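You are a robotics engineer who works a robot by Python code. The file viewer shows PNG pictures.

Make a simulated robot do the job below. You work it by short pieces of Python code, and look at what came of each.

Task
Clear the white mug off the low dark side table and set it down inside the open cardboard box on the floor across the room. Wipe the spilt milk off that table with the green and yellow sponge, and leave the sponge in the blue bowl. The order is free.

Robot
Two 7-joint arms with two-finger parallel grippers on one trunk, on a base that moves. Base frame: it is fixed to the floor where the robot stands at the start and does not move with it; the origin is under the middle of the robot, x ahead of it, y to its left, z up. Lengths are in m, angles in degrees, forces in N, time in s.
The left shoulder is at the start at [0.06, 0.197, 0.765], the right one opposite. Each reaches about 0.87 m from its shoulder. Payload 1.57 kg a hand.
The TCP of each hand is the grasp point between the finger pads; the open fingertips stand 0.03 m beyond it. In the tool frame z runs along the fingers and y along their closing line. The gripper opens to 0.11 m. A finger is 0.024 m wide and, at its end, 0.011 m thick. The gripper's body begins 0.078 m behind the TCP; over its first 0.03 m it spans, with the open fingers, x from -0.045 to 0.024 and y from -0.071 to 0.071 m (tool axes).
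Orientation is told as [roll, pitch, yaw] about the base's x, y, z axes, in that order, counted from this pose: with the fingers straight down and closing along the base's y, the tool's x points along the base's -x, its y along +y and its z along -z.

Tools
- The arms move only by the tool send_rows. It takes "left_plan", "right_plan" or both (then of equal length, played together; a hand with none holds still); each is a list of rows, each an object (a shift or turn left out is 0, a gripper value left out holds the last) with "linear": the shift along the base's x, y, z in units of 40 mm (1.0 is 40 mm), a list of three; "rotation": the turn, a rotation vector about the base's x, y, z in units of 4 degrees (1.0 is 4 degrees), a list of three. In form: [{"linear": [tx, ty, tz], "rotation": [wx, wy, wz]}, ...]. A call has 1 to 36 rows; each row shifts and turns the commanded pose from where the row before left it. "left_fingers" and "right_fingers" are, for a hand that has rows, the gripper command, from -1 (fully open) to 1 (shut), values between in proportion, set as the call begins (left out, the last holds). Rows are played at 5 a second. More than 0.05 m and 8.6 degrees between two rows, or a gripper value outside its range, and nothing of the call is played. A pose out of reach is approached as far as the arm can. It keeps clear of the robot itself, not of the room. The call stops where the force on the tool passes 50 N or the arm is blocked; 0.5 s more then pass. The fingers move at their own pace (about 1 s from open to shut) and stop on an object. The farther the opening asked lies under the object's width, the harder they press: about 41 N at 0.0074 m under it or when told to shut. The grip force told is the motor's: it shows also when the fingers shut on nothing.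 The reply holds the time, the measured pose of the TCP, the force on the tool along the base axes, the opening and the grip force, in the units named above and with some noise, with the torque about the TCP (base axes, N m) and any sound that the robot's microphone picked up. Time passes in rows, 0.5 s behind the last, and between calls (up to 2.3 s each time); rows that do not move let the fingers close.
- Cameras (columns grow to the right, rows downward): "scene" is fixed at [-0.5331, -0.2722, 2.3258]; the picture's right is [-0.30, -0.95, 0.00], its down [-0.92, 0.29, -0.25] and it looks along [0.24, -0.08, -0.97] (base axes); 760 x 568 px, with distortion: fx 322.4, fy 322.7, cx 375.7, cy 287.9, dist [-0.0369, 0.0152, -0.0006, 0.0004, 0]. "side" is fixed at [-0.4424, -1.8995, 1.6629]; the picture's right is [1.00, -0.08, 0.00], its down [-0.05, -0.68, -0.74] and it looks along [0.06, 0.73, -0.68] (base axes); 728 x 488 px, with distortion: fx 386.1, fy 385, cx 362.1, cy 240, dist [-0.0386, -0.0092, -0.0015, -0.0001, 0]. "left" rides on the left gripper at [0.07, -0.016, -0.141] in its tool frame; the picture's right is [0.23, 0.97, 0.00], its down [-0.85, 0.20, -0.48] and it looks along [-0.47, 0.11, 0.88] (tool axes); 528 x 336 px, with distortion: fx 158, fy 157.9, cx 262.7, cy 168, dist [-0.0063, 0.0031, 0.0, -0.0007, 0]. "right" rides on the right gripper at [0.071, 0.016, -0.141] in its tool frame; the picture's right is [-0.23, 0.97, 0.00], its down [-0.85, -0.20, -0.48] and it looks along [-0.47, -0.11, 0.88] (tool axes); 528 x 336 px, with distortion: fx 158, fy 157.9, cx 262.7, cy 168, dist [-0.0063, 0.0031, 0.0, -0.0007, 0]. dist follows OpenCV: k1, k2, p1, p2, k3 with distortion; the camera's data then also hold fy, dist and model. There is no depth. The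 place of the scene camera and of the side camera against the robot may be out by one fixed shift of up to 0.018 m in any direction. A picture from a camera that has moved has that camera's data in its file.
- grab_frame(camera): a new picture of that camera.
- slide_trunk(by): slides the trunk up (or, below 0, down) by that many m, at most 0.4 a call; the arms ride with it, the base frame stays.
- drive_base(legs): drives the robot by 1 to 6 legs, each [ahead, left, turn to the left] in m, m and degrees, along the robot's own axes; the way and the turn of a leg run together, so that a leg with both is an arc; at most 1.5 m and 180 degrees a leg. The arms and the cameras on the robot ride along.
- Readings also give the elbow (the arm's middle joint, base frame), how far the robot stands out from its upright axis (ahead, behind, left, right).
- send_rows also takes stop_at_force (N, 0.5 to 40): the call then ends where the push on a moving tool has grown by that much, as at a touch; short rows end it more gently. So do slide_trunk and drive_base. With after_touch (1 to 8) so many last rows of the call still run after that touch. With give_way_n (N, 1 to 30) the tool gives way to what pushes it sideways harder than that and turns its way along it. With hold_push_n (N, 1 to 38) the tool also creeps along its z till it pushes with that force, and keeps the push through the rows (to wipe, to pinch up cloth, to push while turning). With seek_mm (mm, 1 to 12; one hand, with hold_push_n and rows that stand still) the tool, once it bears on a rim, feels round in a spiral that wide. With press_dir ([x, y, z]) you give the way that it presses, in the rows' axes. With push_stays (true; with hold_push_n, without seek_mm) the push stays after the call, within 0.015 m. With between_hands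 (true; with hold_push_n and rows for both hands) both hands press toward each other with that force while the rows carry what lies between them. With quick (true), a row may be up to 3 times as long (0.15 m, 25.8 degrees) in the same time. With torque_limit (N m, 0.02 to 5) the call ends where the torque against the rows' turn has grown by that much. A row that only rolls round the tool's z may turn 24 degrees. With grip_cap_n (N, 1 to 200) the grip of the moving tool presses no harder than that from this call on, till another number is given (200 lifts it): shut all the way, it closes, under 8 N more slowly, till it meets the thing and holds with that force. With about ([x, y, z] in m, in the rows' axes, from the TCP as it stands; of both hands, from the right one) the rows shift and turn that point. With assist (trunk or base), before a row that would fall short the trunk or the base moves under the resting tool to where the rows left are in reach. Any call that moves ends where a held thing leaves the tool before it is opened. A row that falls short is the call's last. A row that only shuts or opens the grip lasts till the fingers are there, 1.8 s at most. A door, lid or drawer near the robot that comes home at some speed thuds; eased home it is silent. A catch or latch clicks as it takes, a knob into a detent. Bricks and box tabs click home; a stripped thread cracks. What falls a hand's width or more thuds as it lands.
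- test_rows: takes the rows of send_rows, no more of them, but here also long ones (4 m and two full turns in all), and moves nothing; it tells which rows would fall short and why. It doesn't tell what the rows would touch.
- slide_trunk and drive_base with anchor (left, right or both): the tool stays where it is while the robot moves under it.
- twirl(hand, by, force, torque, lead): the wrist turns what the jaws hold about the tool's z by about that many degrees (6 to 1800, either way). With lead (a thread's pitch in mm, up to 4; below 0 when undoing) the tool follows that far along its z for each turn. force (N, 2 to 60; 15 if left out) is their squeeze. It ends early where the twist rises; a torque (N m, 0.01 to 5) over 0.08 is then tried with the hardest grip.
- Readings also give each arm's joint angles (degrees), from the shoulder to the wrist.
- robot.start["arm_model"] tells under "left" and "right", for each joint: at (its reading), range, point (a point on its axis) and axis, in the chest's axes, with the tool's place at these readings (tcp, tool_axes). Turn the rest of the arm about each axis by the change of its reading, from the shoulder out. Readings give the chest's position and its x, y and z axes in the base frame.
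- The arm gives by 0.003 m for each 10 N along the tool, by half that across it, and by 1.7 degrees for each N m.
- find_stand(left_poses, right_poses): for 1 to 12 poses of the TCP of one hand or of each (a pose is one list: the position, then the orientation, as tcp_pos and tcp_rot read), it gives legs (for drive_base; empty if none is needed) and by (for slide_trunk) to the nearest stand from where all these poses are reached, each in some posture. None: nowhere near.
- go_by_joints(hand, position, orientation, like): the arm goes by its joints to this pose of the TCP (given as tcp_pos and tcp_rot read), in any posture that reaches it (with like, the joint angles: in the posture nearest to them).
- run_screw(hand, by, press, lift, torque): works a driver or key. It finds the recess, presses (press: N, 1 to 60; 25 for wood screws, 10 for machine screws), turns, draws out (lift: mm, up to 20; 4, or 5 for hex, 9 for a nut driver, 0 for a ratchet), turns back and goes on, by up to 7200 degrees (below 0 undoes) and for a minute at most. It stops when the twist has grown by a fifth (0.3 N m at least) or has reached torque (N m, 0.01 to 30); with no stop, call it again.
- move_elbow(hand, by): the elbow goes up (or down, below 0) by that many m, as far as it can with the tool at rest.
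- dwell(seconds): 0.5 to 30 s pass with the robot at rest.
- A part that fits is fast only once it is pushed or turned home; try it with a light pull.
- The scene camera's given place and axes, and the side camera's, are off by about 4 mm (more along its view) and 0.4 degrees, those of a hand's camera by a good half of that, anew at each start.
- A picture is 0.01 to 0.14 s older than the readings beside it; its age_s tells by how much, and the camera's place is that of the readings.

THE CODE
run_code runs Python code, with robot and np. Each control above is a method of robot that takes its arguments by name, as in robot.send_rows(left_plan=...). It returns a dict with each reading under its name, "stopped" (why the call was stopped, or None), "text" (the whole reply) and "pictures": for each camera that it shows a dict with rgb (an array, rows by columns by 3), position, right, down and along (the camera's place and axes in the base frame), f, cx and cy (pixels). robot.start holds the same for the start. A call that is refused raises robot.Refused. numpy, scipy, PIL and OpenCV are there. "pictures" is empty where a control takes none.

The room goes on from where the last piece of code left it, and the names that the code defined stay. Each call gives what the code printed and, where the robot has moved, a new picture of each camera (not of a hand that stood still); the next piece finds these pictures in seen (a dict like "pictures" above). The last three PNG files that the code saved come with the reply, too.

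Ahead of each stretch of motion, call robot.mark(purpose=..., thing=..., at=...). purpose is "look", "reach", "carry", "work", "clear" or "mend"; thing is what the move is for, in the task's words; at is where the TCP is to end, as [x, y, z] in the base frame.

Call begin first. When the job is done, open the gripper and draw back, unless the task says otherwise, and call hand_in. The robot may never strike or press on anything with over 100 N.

Request:
begin()

```text
The code runs in /workdir/runs/start0.
time: 0.0
left_tcp_pos: [0.4197, 0.1614, 0.4591]
left_tcp_rot: [0.0, 0.2, 0.1]
left_ft_force: [0.1, -0.9, -1.0]
left_torque: [-0.02, 0.0, 0.01]
left_gripper_width: 0.1101
left_grasp_force: 0.1
left_joint angles: [-6.0, 39.0, -0.3, 121.4, 0.5, 19.5, 5.3]
left_elbow: [0.282, 0.1725, 0.983]
right_tcp_pos: [0.4174, -0.1705, 0.4498]
right_tcp_rot: [0.0, 0.1, 0.0]
right_ft_force: [0.1, 0.4, -0.4]
right_torque: [-0.04, 0.01, 0.01]
right_gripper_width: 0.1099
right_grasp_force: 0.1
right_joint angles: [2.5, 40.7, 7.7, 122.0, -16.2, 18.2, 18.8]
right_elbow: [0.2863, -0.1991, 0.9792]
trunk travel left (down, up): [-0.26, 0.73]
robot x, y, heading: [0.002, -0.0003, 0.2]
stands out: [0.467, 0.33, 0.3, 0.297]
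chest position: [0.0007, 0.0004, 0.764]
chest axes: [[1.0, 0.0, -0.0024], [0.0, 1.0, 0.0001], [0.0024, -0.0001, 1.0]]
at 0 s; pictures: scene, right, left, side
```

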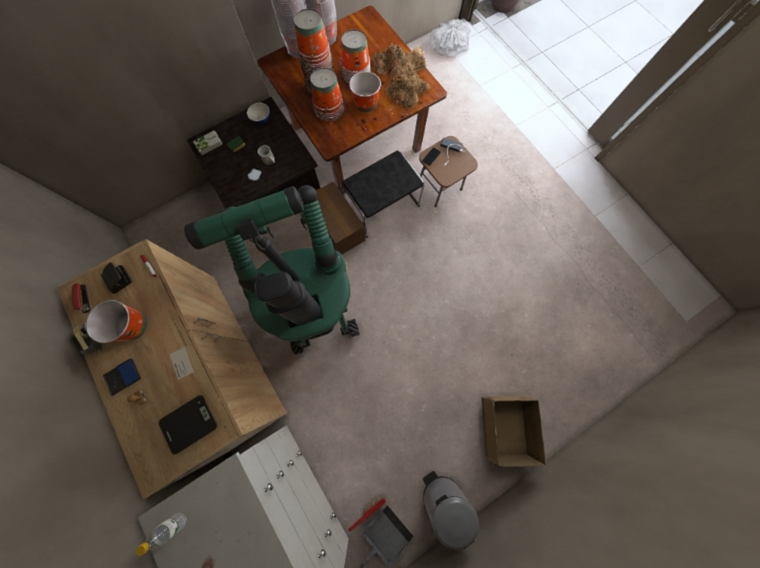

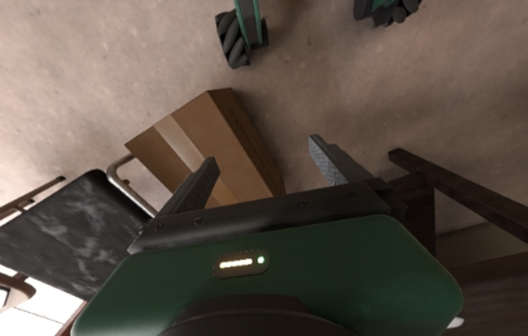

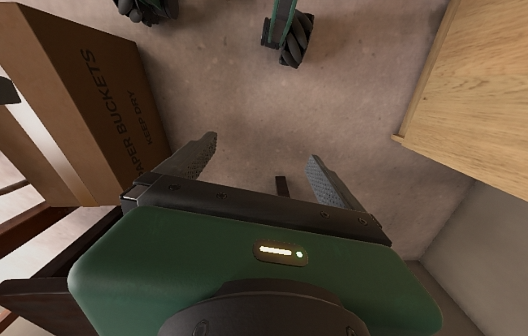

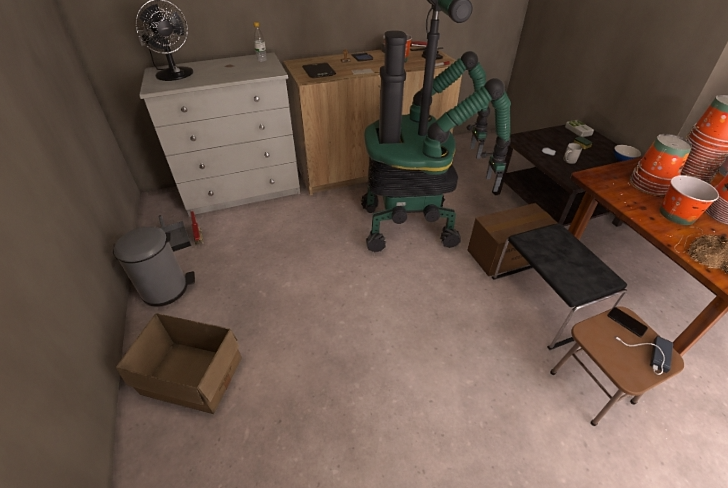

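```python
import cv2, json
from PIL import Image
S=robot.start
print(S.keys())
for k,v in S['pictures'].items():
    print(k,{a:(b if a!='rgb' else b.shape) for a,b in v.items()})
print(S['arm_model'])
def crop(pic,x0,y0,x1,y1,s,name,gamma=1.0):
    im=pic['rgb'][y0:y1,x0:x1]
    im=(255*(im/255.)**gamma).astype(np.uint8)
    im=cv2.resize(im,None,fx=s,fy=s,interpolation=cv2.INTER_CUBIC)
    Image.fromarray(im).save(name)
P=S['pictures']
crop(P['scene'],170,80,330,240,6,'a.png',0.6)
crop(P['side'],480,100,660,240,6,'b.png',0.6)
```

```text
dict_keys(['stopped', 'text', 'time', 'left_tcp_pos', 'left_tcp_rot', 'left_ft_force', 'left_torque', 'left_gripper_width', 'left_grasp_force', 'left_joint angles', 'left_elbow', 'right_tcp_pos', 'right_tcp_rot', 'right_ft_force', 'right_torque', 'right_gripper_width', 'right_grasp_force', 'right_joint angles', 'right_elbow', 'trunk travel left (down, up)', 'robot x, y, heading', 'stands out', 'chest position', 'chest axes', 'pictures', 'arm_model'])
scene {'position': array([-0.5331, -0.2722,  2.3258]), 'right': array([-0.3028, -0.9531,  0.    ]), 'down': array([-0.9233,  0.2933, -0.248 ]), 'along': array([ 0.2363, -0.0751, -0.9688]), 'f': 322.4, 'cx': 375.7, 'cy': 287.9, 'fy': 322.7, 'dist': array([-0.0369,  0.0152, -0.0006,  0.0004,  0.    ]), 'model': 'radial', 'age_s': 0.078, 'rgb': (568, 760, 3)}
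right {'position': array([ 0.3479, -0.1544,  0.5908]), 'right': array([ 0.2256,  0.9743, -0.0012]), 'down': array([ 0.856 , -0.1976,  0.4777]), 'along': array([ 0.4652, -0.1088, -0.8786]), 'f': 158.0, 'cx': 262.7, 'cy': 168.0, 'fy': 157.9, 'dist': array([-0.0063,  0.0031,  0.    , -0.0007,  0.    ]), 'model': 'radial', 'age_s': 0.079, 'rgb': (336, 528, 3)}
left {'position': array([0.3513, 0.1436, 0.6012]), 'right': array([-2.281e-01,  9.737e-01, -5.000e-04]), 'down': array([0.8551, 0.2006, 0.478 ]), 'along': array([ 0.4656,  0.1087, -0.8783]), 'f': 158.0, 'cx': 262.7, 'cy': 168.0, 'fy': 157.9, 'dist': array([-0.0063,  0.0031,  0.    , -0.0007,  0.    ]), 'model': 'radial', 'age_s': 0.095, 'rgb': (336, 528, 3)}
side {'position': array([-0.4424, -1.8995,  1.6629]), 'right': array([ 0.9971, -0.0767,  0.    ]), 'down': array([-0.0519, -0.675 , -0.736 ]), 'along': array([ 0.0565,  0.7338, -0.677 ]), 'f': 386.1, 'cx': 362.1, 'cy': 240.0, 'fy': 385.0, 'dist': array([-0.0386, -0.0092, -0.0015, -0.0001,  0.    ]), 'model': 'radial', 'age_s': 0.079, 'rgb': (488, 728, 3)}
{'left': {'at': [-5.98, 39.01, -0.28, 121.4, 0.51, 19.51, 5.28], 'range': [[-129.0, 129.0], [-18.0, 155.0], [-147.0, 147.0], [2.0, 147.0], [-164.0, 164.0], [-115.0, 115.0], [-172.0, 172.0]], 'point': [[0.0584, 0.1973, -0.0989], [0.0582, 0.1973, 0.0011], [0.1164, 0.1912, 0.0736], [0.2796, 0.1742, 0.2206], [0.3461, 0.1678, 0.1394], [0.4168, 0.1613, -0.0586], [0.4171, 0.1613, -0.1286]], 'axis': [[-0.0024, 0.0001, 1.0], [0.1043, 0.9945, 0.0001], [-0.6242, 0.0655, -0.7785], [0.1004, 0.9949, 0.0032], [-0.3361, 0.0309, 0.9413], [0.0921, 0.9958, 0.0002], [-0.0038, 0.0001, 1.0]], 'slides': [False, False, False, False, False, False, False], 'tcp': [0.4177, 0.1612, -0.3016], 'tool_axes': [[-1.0, 0.0001, -0.0038], [0.0001, 1.0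, -0.0001], [0.0038, -0.0001, -1.0]]}, 'right': {'at': [2.49, 40.68, 7.67, 121.99, -16.22, 18.19, 18.78], 'range': [[-129.0, 129.0], [-18.0, 155.0], [-147.0, 147.0], [2.0, 147.0], [-164.0, 164.0], [-115.0, 115.0], [-172.0, 172.0]], 'point': [[0.0584, -0.1971, -0.0989], [0.0582, -0.1971, 0.0011], [0.1187, -0.1997, 0.0719], [0.2868, -0.2023, 0.2143], [0.3502, -0.1913, 0.1311], [0.4131, -0.1702, -0.0685], [0.4134, -0.1703, -0.1385]], 'axis': [[0.0024, -0.0001, -1.0], [0.0434, 0.9991, 0.0], [0.6494, -0.0282, 0.7599], [-0.0583, 0.9945, 0.0867], [0.299, 0.1003, -0.949], [-0.322, 0.9467, -0.0014], [0.0037, -0.0003, -1.0]], 'slides': [False, False, False, False, False, False, False], 'tcp': [0.414, -0.1703, -0.3115], 'tool_axes': [[-1.0, -0.0001, -0.0037], [-0.0001, 1.0, -0.0003], [0.0037, -0.0003, -1.0]]}}
at 0 s; pictures: a.png, b.png
```

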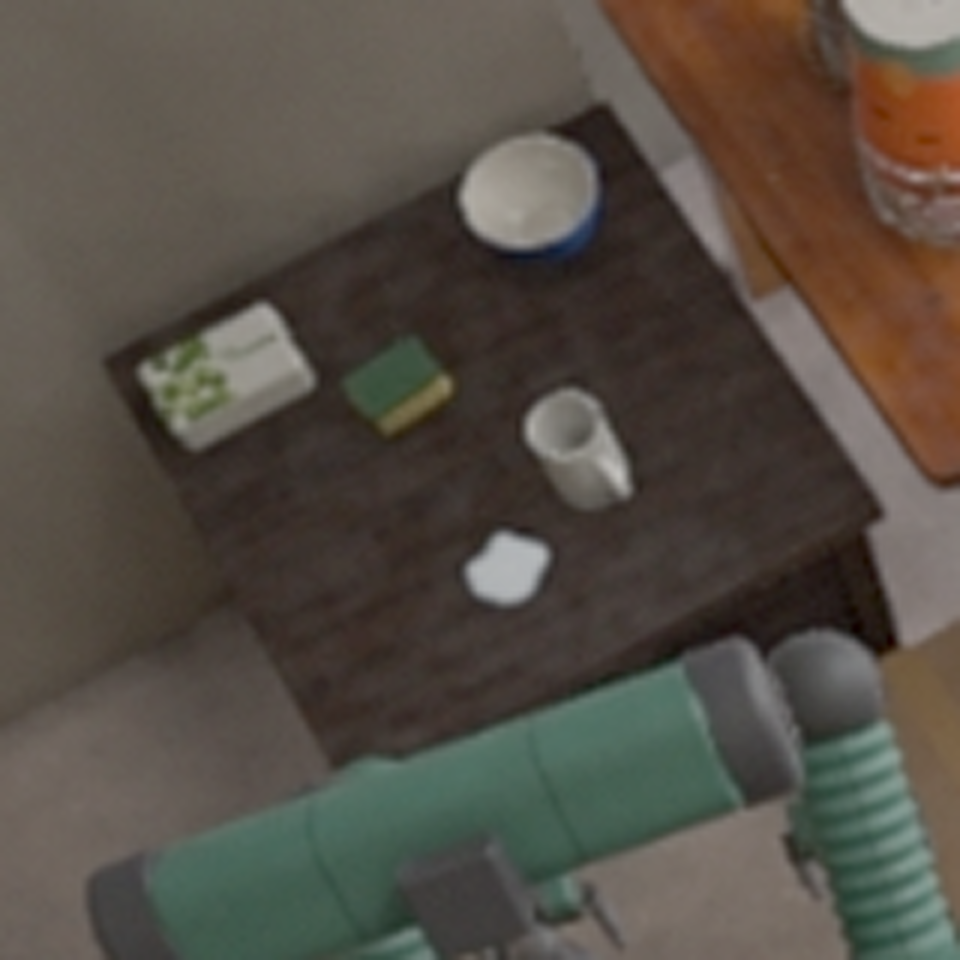

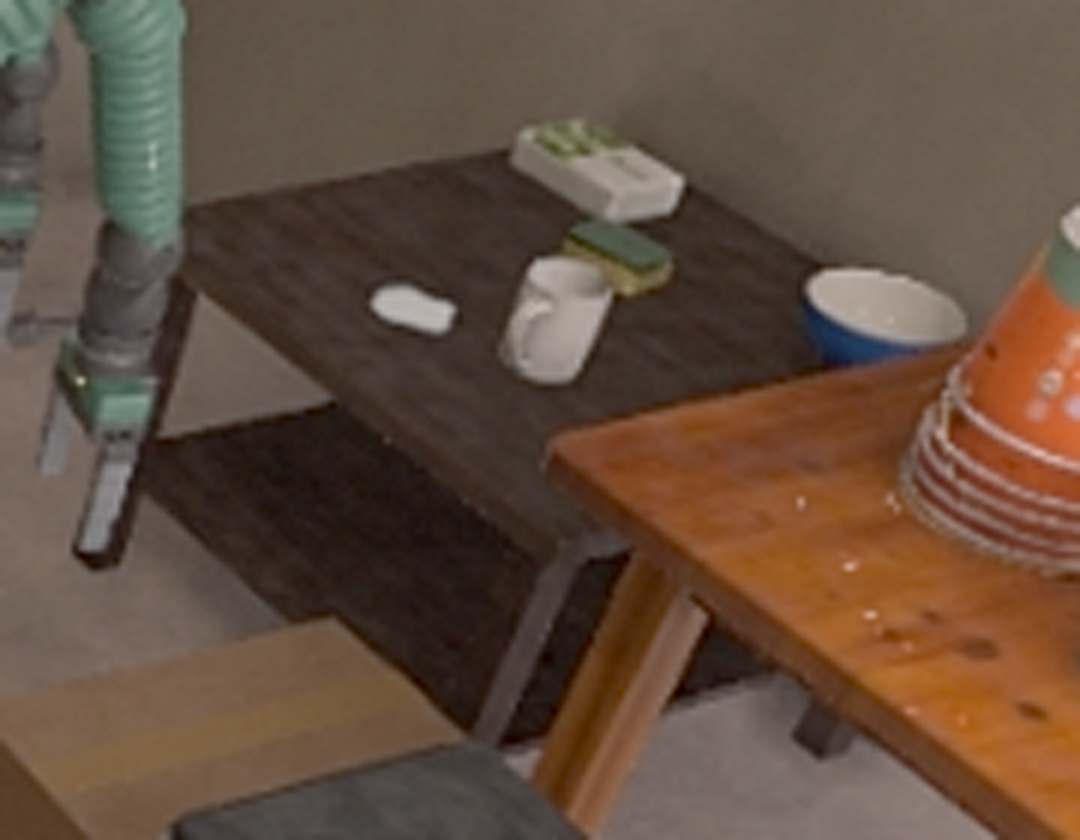

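```python
def K(p): return np.array([[p['f'],0,p['cx']],[0,p.get('fy',p['f']),p['cy']],[0,0,1.]])
def Rm(p): return np.array([p['right'],p['down'],p['along']])
def ray(p,uv):
    n=cv2.undistortPoints(np.array([[uv]],float),K(p),np.array(p['dist'],float))[0,0]
    d=Rm(p).T@np.array([n[0],n[1],1.]); return np.array(p['position']),d/np.linalg.norm(d)
def onz(p,uv,z):
    o,d=ray(p,uv); return o+d*(z-o[2])/d[2]
def proj(p,X):
    X=np.atleast_2d(np.array(X,float)); c=(X-p['position'])@Rm(p).T
    uv,_=cv2.projectPoints(c,np.zeros(3),np.zeros(3),K(p),np.array(p['dist'],float)); return uv[:,0]
def tri(*obs):
    A=np.zeros((3,3));b=np.zeros(3);rs=[]
    for p,uv in obs:
        o,d=ray(p,uv);M=np.eye(3)-np.outer(d,d);A+=M;b+=M@o;rs.append((o,M))
    X=np.linalg.solve(A,b)
    return X,[round(float(np.linalg.norm(M@(X-o))),4) for o,M in rs]
np.set_printoptions(precision=4,suppress=True)
sc,sd=P['scene'],P['side']
A=lambda x,y:(170+(x+.5)/6-.5,80+(y+.5)/6-.5)
B=lambda x,y:(480+(x+.5)/6-.5,100+(y+.5)/6-.5)
for n,a,b in [('milk',(507,568),(413,309)),('mugtop',(563,424),(568,277)),('sponge',(393,378),(619,243)),('bowl',(529,193),(885,305)),('tab near right',(882,514),(563,541)),('tissue',(213,363),(600,160)),('orange corner',(935,480),(553,440)),
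    ('sp FL',(343,381),(601,216)),('sp NL',(377,421),(566,232)),('sp NR',(444,374),(640,270)),('sp FR',(411,335),(672,255))]:
    print(n,*tri((sc,A(*a)),(sd,B(*b))))
for z in (0.44,0.45,0.46):
  print(z,[onz(sc,A(*a),z) for a in [(103,358),(604,102),(882,514)]], onz(sd,B(160,215),z))
crop(P['scene'],400,360,580,568,5,'a.png',0.6)
crop(P['side'],90,200,270,430,5,'b.png',0.6)
crop(P['scene'],200,130,500,380,4,'c.png',0.7)
```

```text
milk [0.8783 0.1138 0.4769] [0.0121, 0.0121]
mugtop [0.9545 0.0012 0.5745] [0.0128, 0.0128]
sponge [1.1261 0.1784 0.5115] [0.0129, 0.0129]
bowl [ 1.2878 -0.0221  0.5469] [0.0116, 0.0116]
tab near right [ 0.8292 -0.2954  0.4724] [0.0045, 0.0045]
tissue [1.2049 0.3662 0.5126] [0.0152, 0.0152]
orange corner [ 0.7363 -0.3543  0.6229] [0.0077, 0.0077]
sp FL [1.1334 0.2309 0.516 ] [0.0146, 0.0146]
sp NL [1.0799 0.2062 0.5099] [0.0116, 0.0116]
sp NR [1.1191 0.1237 0.5087] [0.0105, 0.0105]
sp FR [1.1706 0.148  0.5139] [0.0148, 0.0148]
0.44 [array([1.3436, 0.5142, 0.44  ]), array([ 1.5174, -0.1229,  0.44  ]), array([ 0.8587, -0.2967,  0.44  ])] [0.7042 0.3874 0.44  ]
0.45 [array([1.3337, 0.5101, 0.45  ]), array([ 1.5065, -0.1237,  0.45  ]), array([ 0.8513, -0.2965,  0.45  ])] [0.6948 0.3687 0.45  ]
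0.46 [array([1.3237, 0.5059, 0.46  ]), array([ 1.4956, -0.1245,  0.46  ]), array([ 0.8439, -0.2964,  0.46  ])] [0.6854 0.35   0.46  ]
at 0 s; pictures: a.png, b.png, c.png
```

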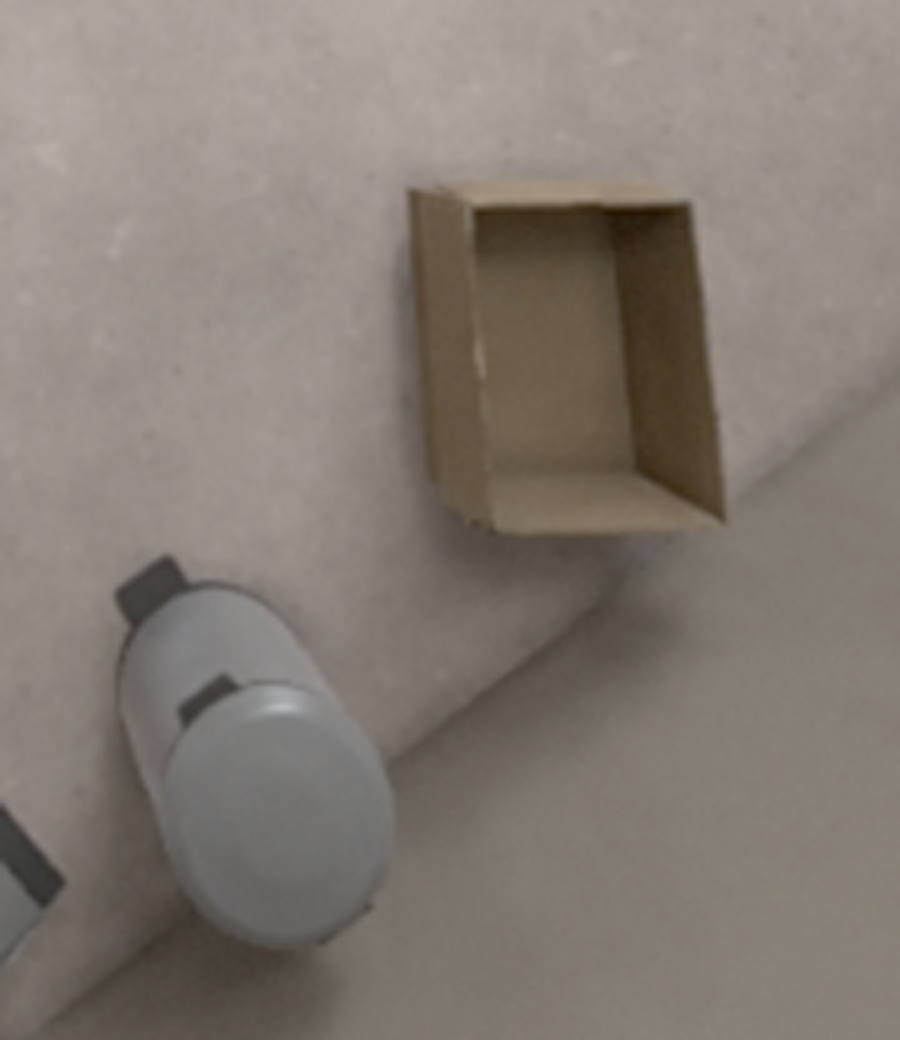

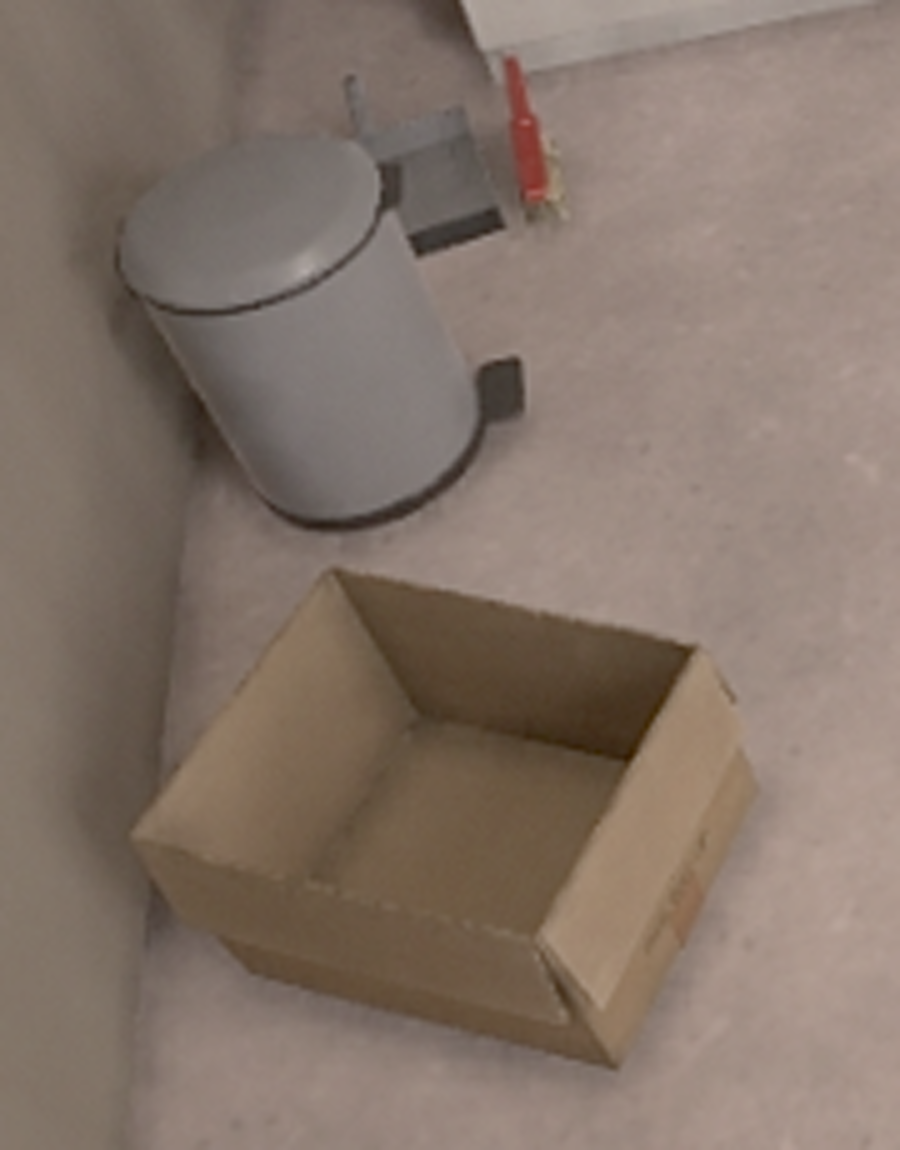

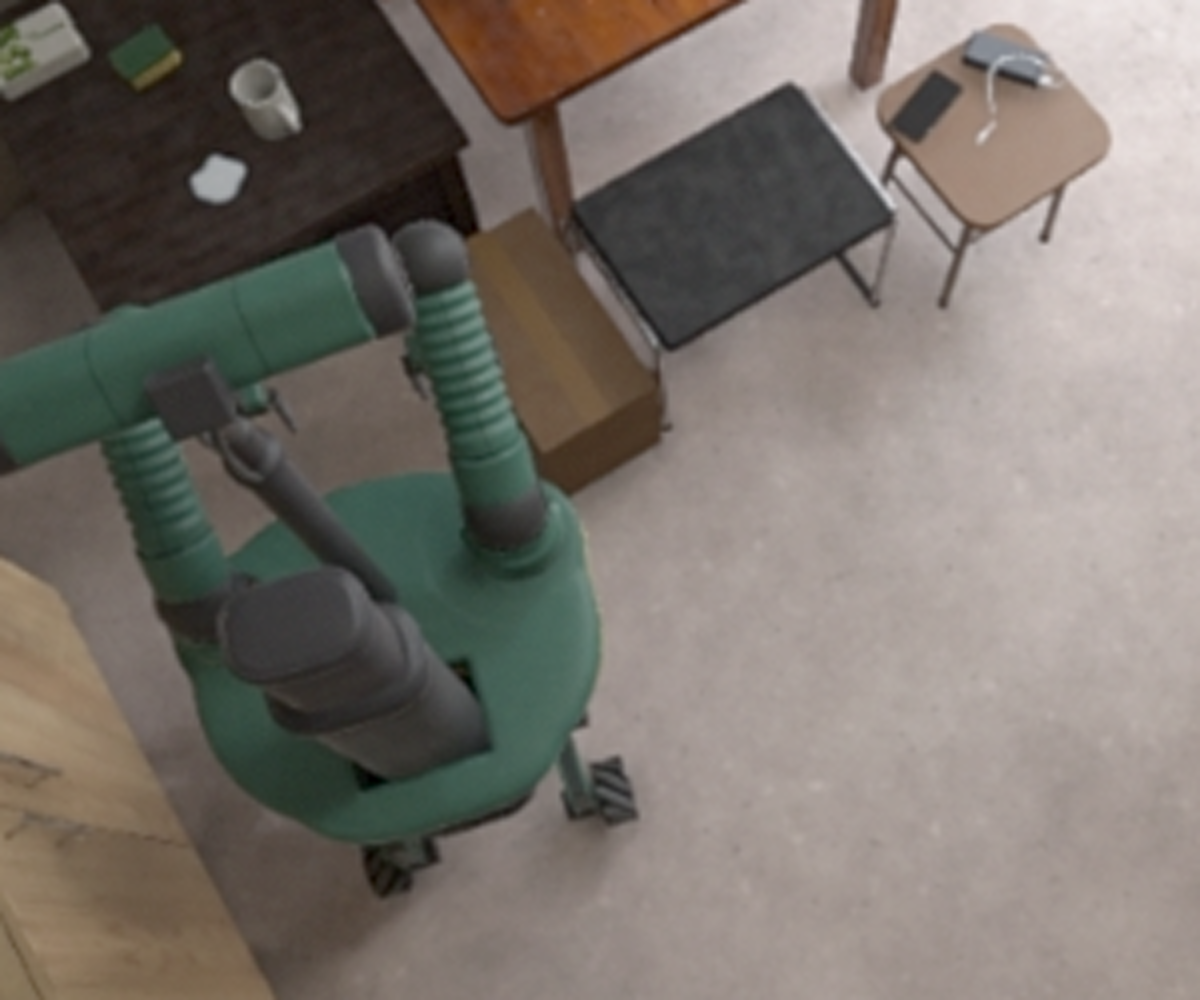

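```python
def cf(x0,y0,s): return lambda x,y:(x0+(x+.5)/s-.5,y0+(y+.5)/s-.5)
A2=cf(400,360,5);B2=cf(90,200,5);C2=cf(200,130,4)
for n,a,b in [('box1',(472,205),(697,647)),('box2',(692,203),(537,938)),('box3',(727,523),(133,838)),('box4',(494,532),(333,567)),('pedal',(150,590),(502,388))]:
    print(n,*tri((sc,A2(*a)),(sd,B2(*b))))
print('box floor', onz(sc,A2(636,470),0.005), onz(sd,B2(420,716),0.005), onz(sd,B2(618,1068),0),onz(sd,B2(759,792),0))
crop(P['side'],440,130,660,380,5,'a.png',0.7)
crop(P['left'],0,0,528,336,2.5,'b.png',0.7)
crop(P['right'],0,0,528,336,2.5,'c.png',0.7)
```

```text
box1 [-0.9325 -0.9066  0.2655] [0.0069, 0.0069]
box2 [-1.0132 -1.1663  0.2638] [0.005, 0.005]
box3 [-1.3596 -1.0605  0.2607] [0.0075, 0.0075]
box4 [-1.2811 -0.7938  0.2587] [0.0057, 0.0057]
pedal [-1.2816 -0.399   0.0616] [0.0086, 0.0086]
box floor [-1.3557 -1.0655  0.005 ] [-1.2958 -0.7862  0.005 ] [-1.0298 -1.1538  0.    ] [-0.946  -0.8904  0.    ]
at 0 s; pictures: a.png, b.png, c.png
```

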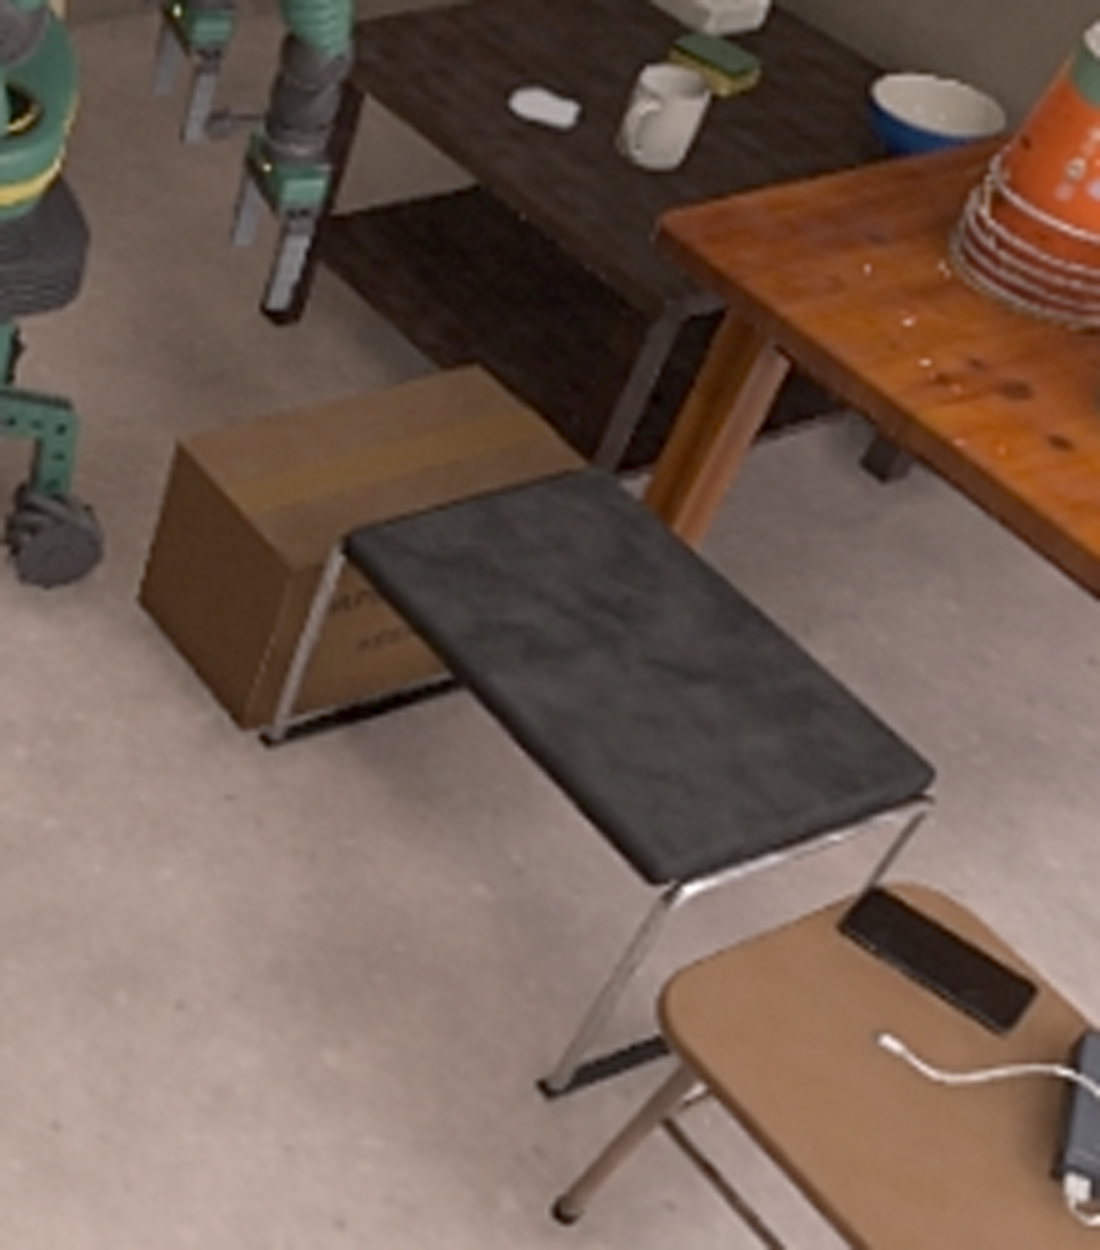

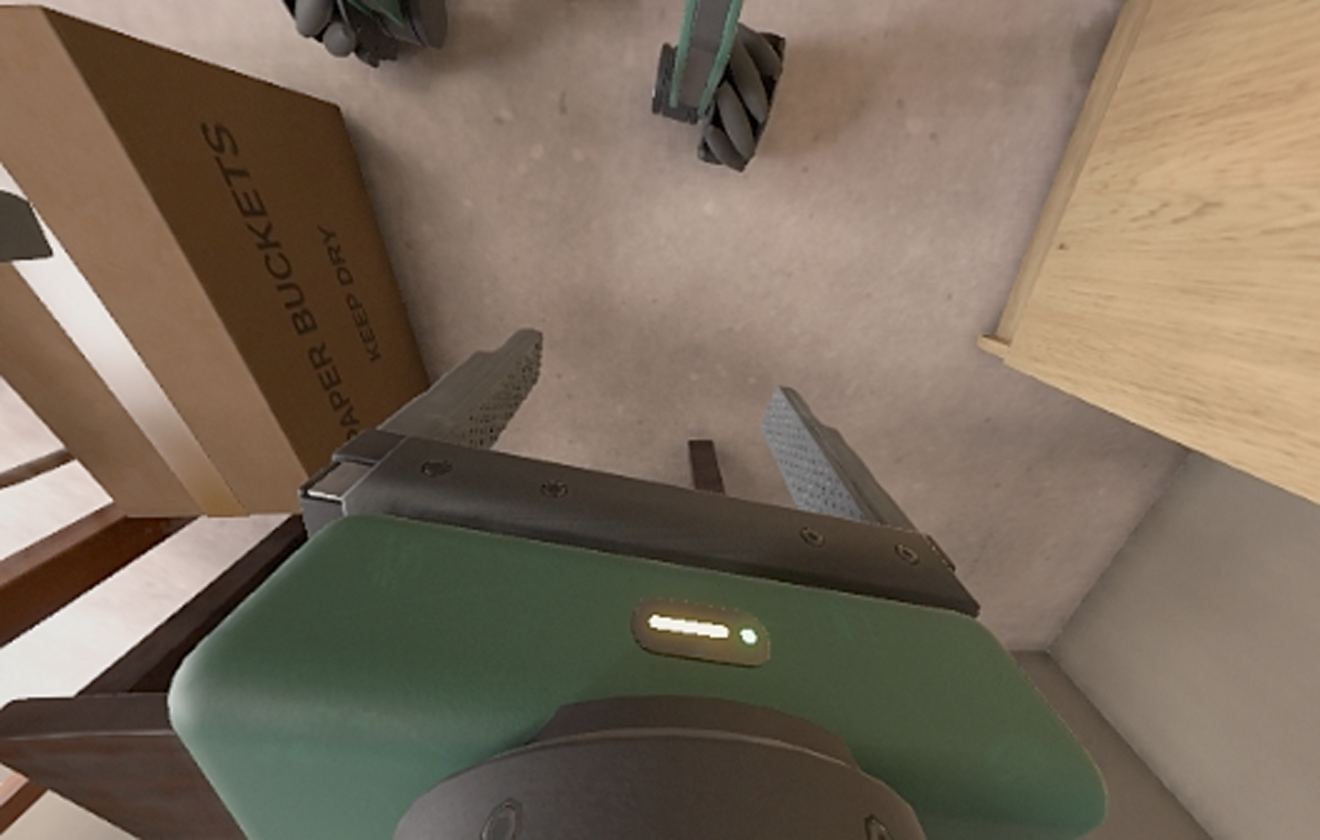

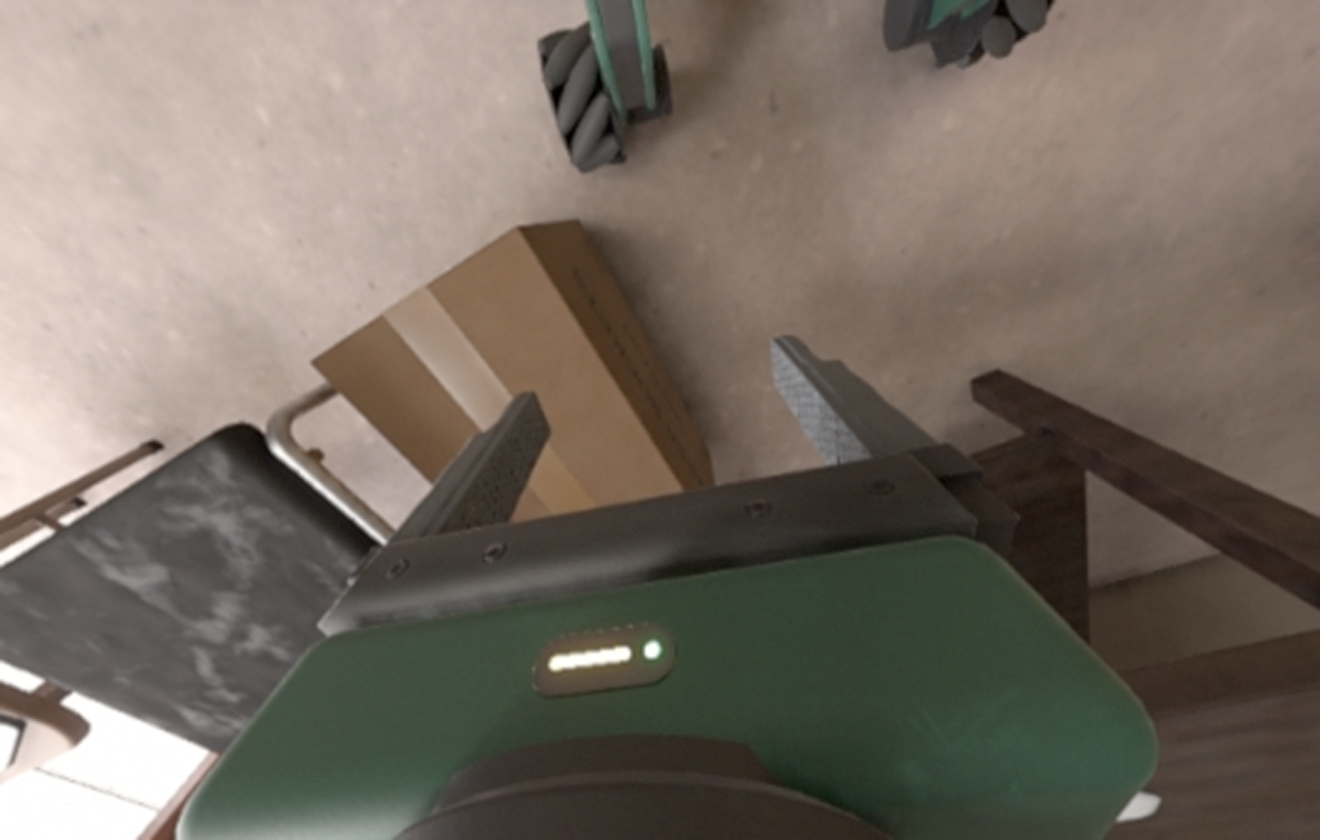

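```python
L,R_=P['left'],P['right']
H=cf(0,0,2.5);B3=cf(440,130,5)
def T(n,*o): 
    X,r=tri(*o);print(n,X,r);return X
a=T('carton near-left top hands',(L,H(38,6)),(R_,H(520,227)))
print(' side',B3(178,442),proj(sd,a))
b=T('carton near-left bottom hands',(L,H(341,106)),(R_,H(580,220)))
print(' side',B3(139,600),proj(sd,b))
c=T('carton near-right top',(R_,H(311,361)),(sd,B3(292,570)),(sc,C2(660,378)))
T('carton near-right top',(R_,H(311,361)),(sd,B3(292,570)))
T('carton near-right top',(R_,H(311,361)),(sc,C2(660,378)))
print(onz(R_,H(311,361),a[2]),onz(sd,B3(292,570),a[2]),onz(sc,C2(660,378),a[2]))
print('carton far-left top',onz(sd,B3(475,364),a[2]), 'far right',onz(sc,C2(534,209),a[2]))
print('table leg foot',onz(L,H(689,441),0),onz(L,H(712,440),0),onz(R_,H(972,381),0),onz(R_,H(998,370),0),onz(sd,B3(272,324),0))
print('cabinet',onz(L,H(980,345),0),onz(L,H(1125,0),0))
print('cab scene',[onz(sc,uv,0) for uv in [(287,414),(214,277)]])
print('wheel', onz(L,H(742,168),0.05),onz(L,H(785,40),0.05),onz(R_,H(582,170),0.05),onz(R_,H(538,42),0.05))
T('table near right top corner',(L,H(0,740)),(sc,A(882,514)),(sd,B(563,541)))
# fingertips in side
for h in ['left','right']:
    t=np.array(S[h+'_tcp_pos'])
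    for s in (1,-1):
        X=t+[0,s*0.0605,-0.03]
        u=proj(sd,X)[0]; print(h,s,(u+.5-[440,130])*5, (proj(sc,X)[0]+.5-[200,130])*4)
```

```text
carton near-left top hands [ 0.336  -0.2605  0.2543] [0.0016, 0.0016]
 side (475.2, 218.0) [[475.8444 220.766 ]]
carton near-left bottom hands [ 0.3372 -0.2614 -0.0117] [0.0027, 0.0027]
 side (467.4, 249.6) [[467.4902 253.8868]]
carton near-right top [ 0.4011 -0.4817  0.2742] [0.0129, 0.0139, 0.0252]
carton near-right top [ 0.393  -0.4713  0.2678] [0.0016, 0.0016]
carton near-right top [ 0.4117 -0.4909  0.2621] [0.0179, 0.0179]
[ 0.3965 -0.4854  0.2543] [ 0.3993 -0.4577  0.2543] [ 0.434  -0.4982  0.2543]
carton far-left top [ 0.7475 -0.1165  0.2543] far right [ 0.8238 -0.3782  0.2543]
table leg foot [0.6972 0.2821 0.    ] [0.6859 0.3214 0.    ] [0.7039 0.2852 0.    ] [0.6932 0.323  0.    ] [0.7    0.3223 0.    ]
cabinet [0.4217 0.6816 0.    ] [0.0421 0.5973 0.    ]
cab scene [array([-0.6283,  0.3931,  0.    ]), array([0.4862, 0.6901, 0.    ])]
wheel [0.2898 0.2315 0.05  ] [0.172  0.2384 0.05  ] [ 0.2918 -0.2318  0.05  ] [ 0.1754 -0.2407  0.05  ]
table near right top corner [ 0.8424 -0.2861  0.4513] [0.0106, 0.0122, 0.0108]
left 1 [161.5623 105.7741] [224.0764 465.916 ]
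left -1 [189.8746 155.45  ] [298.3899 444.0686]
right 1 [240.8537 258.5657] [428.4906 410.1229]
right -1 [275.4929 320.2836] [501.2974 388.8791]
at 0 s; pictures: none, as the robot has not moved
```

```python
from scipy.optimize import least_squares
from scipy.spatial.transform import Rotation as Ro
cams={'sc':sc,'sd':sd,'L':L,'R':R_}
tl=np.array(S['left_tcp_pos']);tr=np.array(S['right_tcp_pos'])
known=[('sd',B3(162,95),tl+[0,.0605,-.03]),('sd',B3(193,142),tl+[0,-.0605,-.03]),('sd',B3(241,245),tr+[0,.0605,-.03]),('sd',B3(279,309),tr+[0,-.0605,-.03]),
 ('sc',C2(294,431),tl+[0,-.0605,-.03]),('sc',C2(423,397),tr+[0,.0605,-.03])]
pts={
'milk':[('sc',A(507,568)),('sd',B(413,309))],'mugtop':[('sc',A(563,424)),('sd',B(568,277))],'sponge':[('sc',A(393,378)),('sd',B(619,243))],'bowl':[('sc',A(529,193)),('sd',B(885,305))],
'box1':[('sc',A2(472,205)),('sd',B2(697,647))],'box2':[('sc',A2(692,203)),('sd',B2(537,938))],'box3':[('sc',A2(727,523)),('sd',B2(133,838))],'box4':[('sc',A2(494,532)),('sd',B2(333,567))],
'cNLt':[('L',H(38,6)),('R',H(520,227)),('sd',B3(178,442))],
'cNLb_f':[('L',H(341,106)),('R',H(580,220)),('sd',B3(139,600))],
'cNRt':[('R',H(311,361)),('sd',B3(292,570)),('sc',C2(660,382))],
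'leg1_f':[('L',H(689,441)),('R',H(972,381))],'leg2_f':[('L',H(712,440)),('R',H(998,370))],
'benchfoot_f':[('sc',C2(877,304)),('sd',B3(546,1094))],'stoolfoot_f':[('sc',C2(943,305)),('sd',B3(563,1218)),('R',H(160,445))],
'tabNR':[('sc',A(882,514)),('sd',B(556,541))],
}
def adj(p,x):
    q=dict(p);Rr=Ro.from_rotvec(x[3:]).as_matrix()
    q['position']=p['position']+x[:3]
    for k in('right','down','along'):q[k]=Rr@p[k]
    return q
names=list(pts);cn=list(cams)
X0=np.concatenate([np.zeros(24)]+[tri(*[(cams[c],u) for c,u in pts[n]])[0] for n in names])
def res(x):
    C={c:adj(cams[c],x[6*i:6*i+6]) for i,c in enumerate(cn)};r=[]
    for i,c in enumerate(cn):
        s=(0.01,0.005) if c in('sc','sd') else (0.002,0.003)
        r+=list(x[6*i:6*i+3]/s[0])+list(x[6*i+3:6*i+6]/s[1])
    for c,u,X in known:r+=list((proj(C[c],X)[0]-u)/0.8)
    for j,n in enumerate(names):
        X=x[24+3*j:27+3*j]
        for c,u in pts[n]:r+=list((proj(C[c],X)[0]-u)/0.6)
        if n.endswith('_f'):r.append(X[2]/0.004)
    return np.array(r)
o=least_squares(res,X0,loss='soft_l1')
print(o.cost,len(o.fun));print(o.x[:24].reshape(4,6))
CAL={c:o.x[6*i:6*i+6] for i,c in enumerate(cn)}
W={n:o.x[24+3*j:27+3*j] for j,n in enumerate(names)}
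for n in names:print(n,W[n])
sc2=adj(sc,CAL['sc']);sd2=adj(sd,CAL['sd'])
zt=W['milk'][2]
print('table',[onz(sc2,A(*a),zt) for a in [(103,358),(604,102),(882,514),(335,765),(520,715)]], onz(sd2,B(190,255),zt))
print('carton left face',[onz(L,H(*a),0) for a in [(341,106),(428,380)]],[onz(R_,H(*a),0) for a in [(580,220),(710,450)]],[onz(L,H(*a),0.258) for a in [(38,6),(300,485)]],onz(sd2,B3(475,364),0.258))
print('handle',tri((sc2,A(622,487)),(sd2,B(522,330))),tri((sc2,A(606,452)),(sd2,B(535,305))))
print('orange',tri((sc2,A(935,480)),(sd2,B(553,440))))
print('sponge',[onz(sc2,A(*a),W['sponge'][2]) for a in [(343,381),(377,421),(444,374),(411,335)]])
print('mug rim',[onz(sc2,A(*a),W['mugtop'][2]) for a in [(524,430),(602,418)]],[onz(sd2,B(*a),W['mugtop'][2]) for a in [(526,268),(613,287)]])
print('bowl rim',[onz(sc2,A(*a),W['bowl'][2]) for a in [(459,200),(600,186)]],[onz(sd2,B(*a),W['bowl'][2]) for a in [(804,290),(967,323)]])
```

```text
10.67236279517249 113
[[-0.0014  0.0018 -0.0109  0.0008  0.0078  0.0017]
 [-0.0021 -0.0063 -0.0051 -0.0031 -0.001  -0.0001]
 [ 0.0004 -0.0005  0.0011 -0.0012 -0.0013  0.0001]
 [-0.0016  0.0002 -0.0001 -0.0013  0.0023 -0.0002]]
milk [0.8776 0.1196 0.4521]
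mugtop [0.9542 0.0063 0.5505]
sponge [1.1267 0.1845 0.4863]
bowl [ 1.289  -0.0177  0.5225]
box1 [-0.9451 -0.907   0.2425]
box2 [-1.0262 -1.1688  0.2403]
box3 [-1.3769 -1.0628  0.2381]
box4 [-1.2966 -0.7938  0.2367]
cNLt [ 0.3353 -0.26    0.2568]
cNLb_f [ 0.3367 -0.2579 -0.0011]
cNRt [ 0.3936 -0.4824  0.258 ]
leg1_f [0.6989 0.2819 0.001 ]
leg2_f [0.6885 0.3207 0.0001]
benchfoot_f [ 0.5471 -0.9733  0.0006]
stoolfoot_f [ 0.5091 -1.1002 -0.0025]
tabNR [ 0.8253 -0.2922  0.4511]
table [array([1.2899, 0.5053, 0.4521]), array([ 1.4594, -0.1193,  0.4521]), array([ 0.818 , -0.2907,  0.4521]), array([0.702 , 0.3455, 0.4521]), array([0.6988, 0.1432, 0.4521])] [0.6823 0.2442 0.4521]
carton left face [array([ 0.3348, -0.2536,  0.    ]), array([ 0.6818, -0.1663,  0.    ])] [array([ 0.34  , -0.2594,  0.    ]), array([ 0.7393, -0.1501,  0.    ])] [array([ 0.3347, -0.2562,  0.258 ]), array([ 0.6996, -0.1743,  0.258 ])] [ 0.7359 -0.1438  0.258 ]
handle (array([ 0.8955, -0.0326,  0.5136]), [0.0034, 0.0034]) (array([ 0.9092, -0.0287,  0.5426]), [0.0049, 0.0049])
orange (array([ 0.7353, -0.3514,  0.6008]), [0.0027, 0.0027])
sponge [array([1.142 , 0.2384, 0.4863]), array([1.0791, 0.2119, 0.4863]), array([1.1158, 0.1288, 0.4863]), array([1.1777, 0.1541, 0.4863])]
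mug rim [array([0.9625, 0.0471, 0.5505]), array([ 0.9513, -0.0354,  0.5505])] [array([0.9179, 0.0244, 0.5505]), array([ 0.9878, -0.0165,  0.5505])]
bowl rim [array([1.3031, 0.0596, 0.5225]), array([ 1.2723, -0.0955,  0.5225])] [array([1.2215, 0.0155, 0.5225]), array([ 1.3556, -0.0552,  0.5225])]
at 0 s; pictures: none, as the robot has not moved
```

```python
from scipy.spatial.transform import Slerp
from scipy.interpolate import PchipInterpolator
def RR(rpy): return Ro.from_euler('xyz',rpy,degrees=True)
R0=np.diag([-1.,1,-1])
def axes(rpy): return RR(rpy).as_matrix()@R0
last=S
def pose(h,r=None):
    r=r or last
    return np.array(r[h+'_tcp_pos'],float),np.array(r[h+'_tcp_rot'],float)
def path(wps,n=None,vmax=0.035,wmax=6.0,ease=True):
    ps=np.array([w[0] for w in wps],float);rs=[RR(w[1]) for w in wps]
    rv=np.array([(r*rs[0].inv()).as_rotvec() for r in rs])
    d=[max(np.linalg.norm(ps[i+1]-ps[i])/vmax,np.degrees((rs[i+1]*rs[i].inv()).magnitude())/wmax,1e-3) for i in range(len(ps)-1)]
    s=np.r_[0,np.cumsum(d)]
    f=PchipInterpolator(s,np.c_[ps,rv])
    if n is None:n=int(np.ceil(s[-1]*1.05+(2 if ease else 0)))
    w=np.ones(n)
    if ease:
        for i,k in enumerate((0.33,0.7)):
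            if i<n: w[i]=min(w[i],k);w[-1-i]=min(w[-1-i],k)
    t=np.r_[0,np.cumsum(w)]/w.sum()*s[-1]
    Q=f(t);rows=[]
    for i in range(n):
        dr=(Ro.from_rotvec(Q[i+1,3:])*Ro.from_rotvec(Q[i,3:]).inv()).as_rotvec()
        rows.append({'linear':[float(x) for x in (Q[i+1,:3]-Q[i,:3])/0.04],'rotation':[float(x) for x in np.degrees(dr)/4]})
    return rows
Z={'linear':[0,0,0],'rotation':[0,0,0]}
def seg(wps):
    return [path(wps[i:i+2],n=1,ease=False)[0] for i in range(len(wps)-1)]
lw=[pose('left'),((0.49,-0.19,0.66),(0,-10,-15)),((0.513,-0.201,0.52),(0,-10,-15)),((0.50,-0.19,0.62),(0,-10,-15)),((0.44,0.22,0.64),(0,-10,0))]
rw=[pose('right')]+[((0.38,-0.385,0.68),(0,-25,0))]*4
r=robot.test_rows(left_plan=seg(lw),right_plan=seg(rw));print(r['text'])
for tilt,tb in((25,42),(30,46),(30,50)):
  rw=[pose('right'),((0.38,-0.385,0.68),(0,-25,0)),((0.67,-0.08,0.58),(0,-tilt,8)),((0.718,-0.075,0.49),(0,-tilt,8)),((0.70,-0.075,0.53),(0,-tilt,8)),((0.53,-0.07,0.49),(0,-tilt,0)),((0.38,-0.07,0.49),(0,-tilt,0)),((0.6,-0.2,0.6),(0,-tilt,0)),((0.81,-0.308,0.58),(0,-tb,-8)),((0.815,-0.309,0.52),(0,-tb,-8))]
  r=robot.test_rows(right_plan=seg(rw));print(tilt,tb,r['text'])
crop(P['scene'],250,0,450,170,5,'a.png',0.8)
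crop(P['side'],560,80,728,260,5,'b.png',0.8)
```

```text
every row is in reach
25 42 every row is in reach
30 46 every row is in reach
30 50 every row is in reach
at 0 s; pictures: scene, side, a.png, b.png
```

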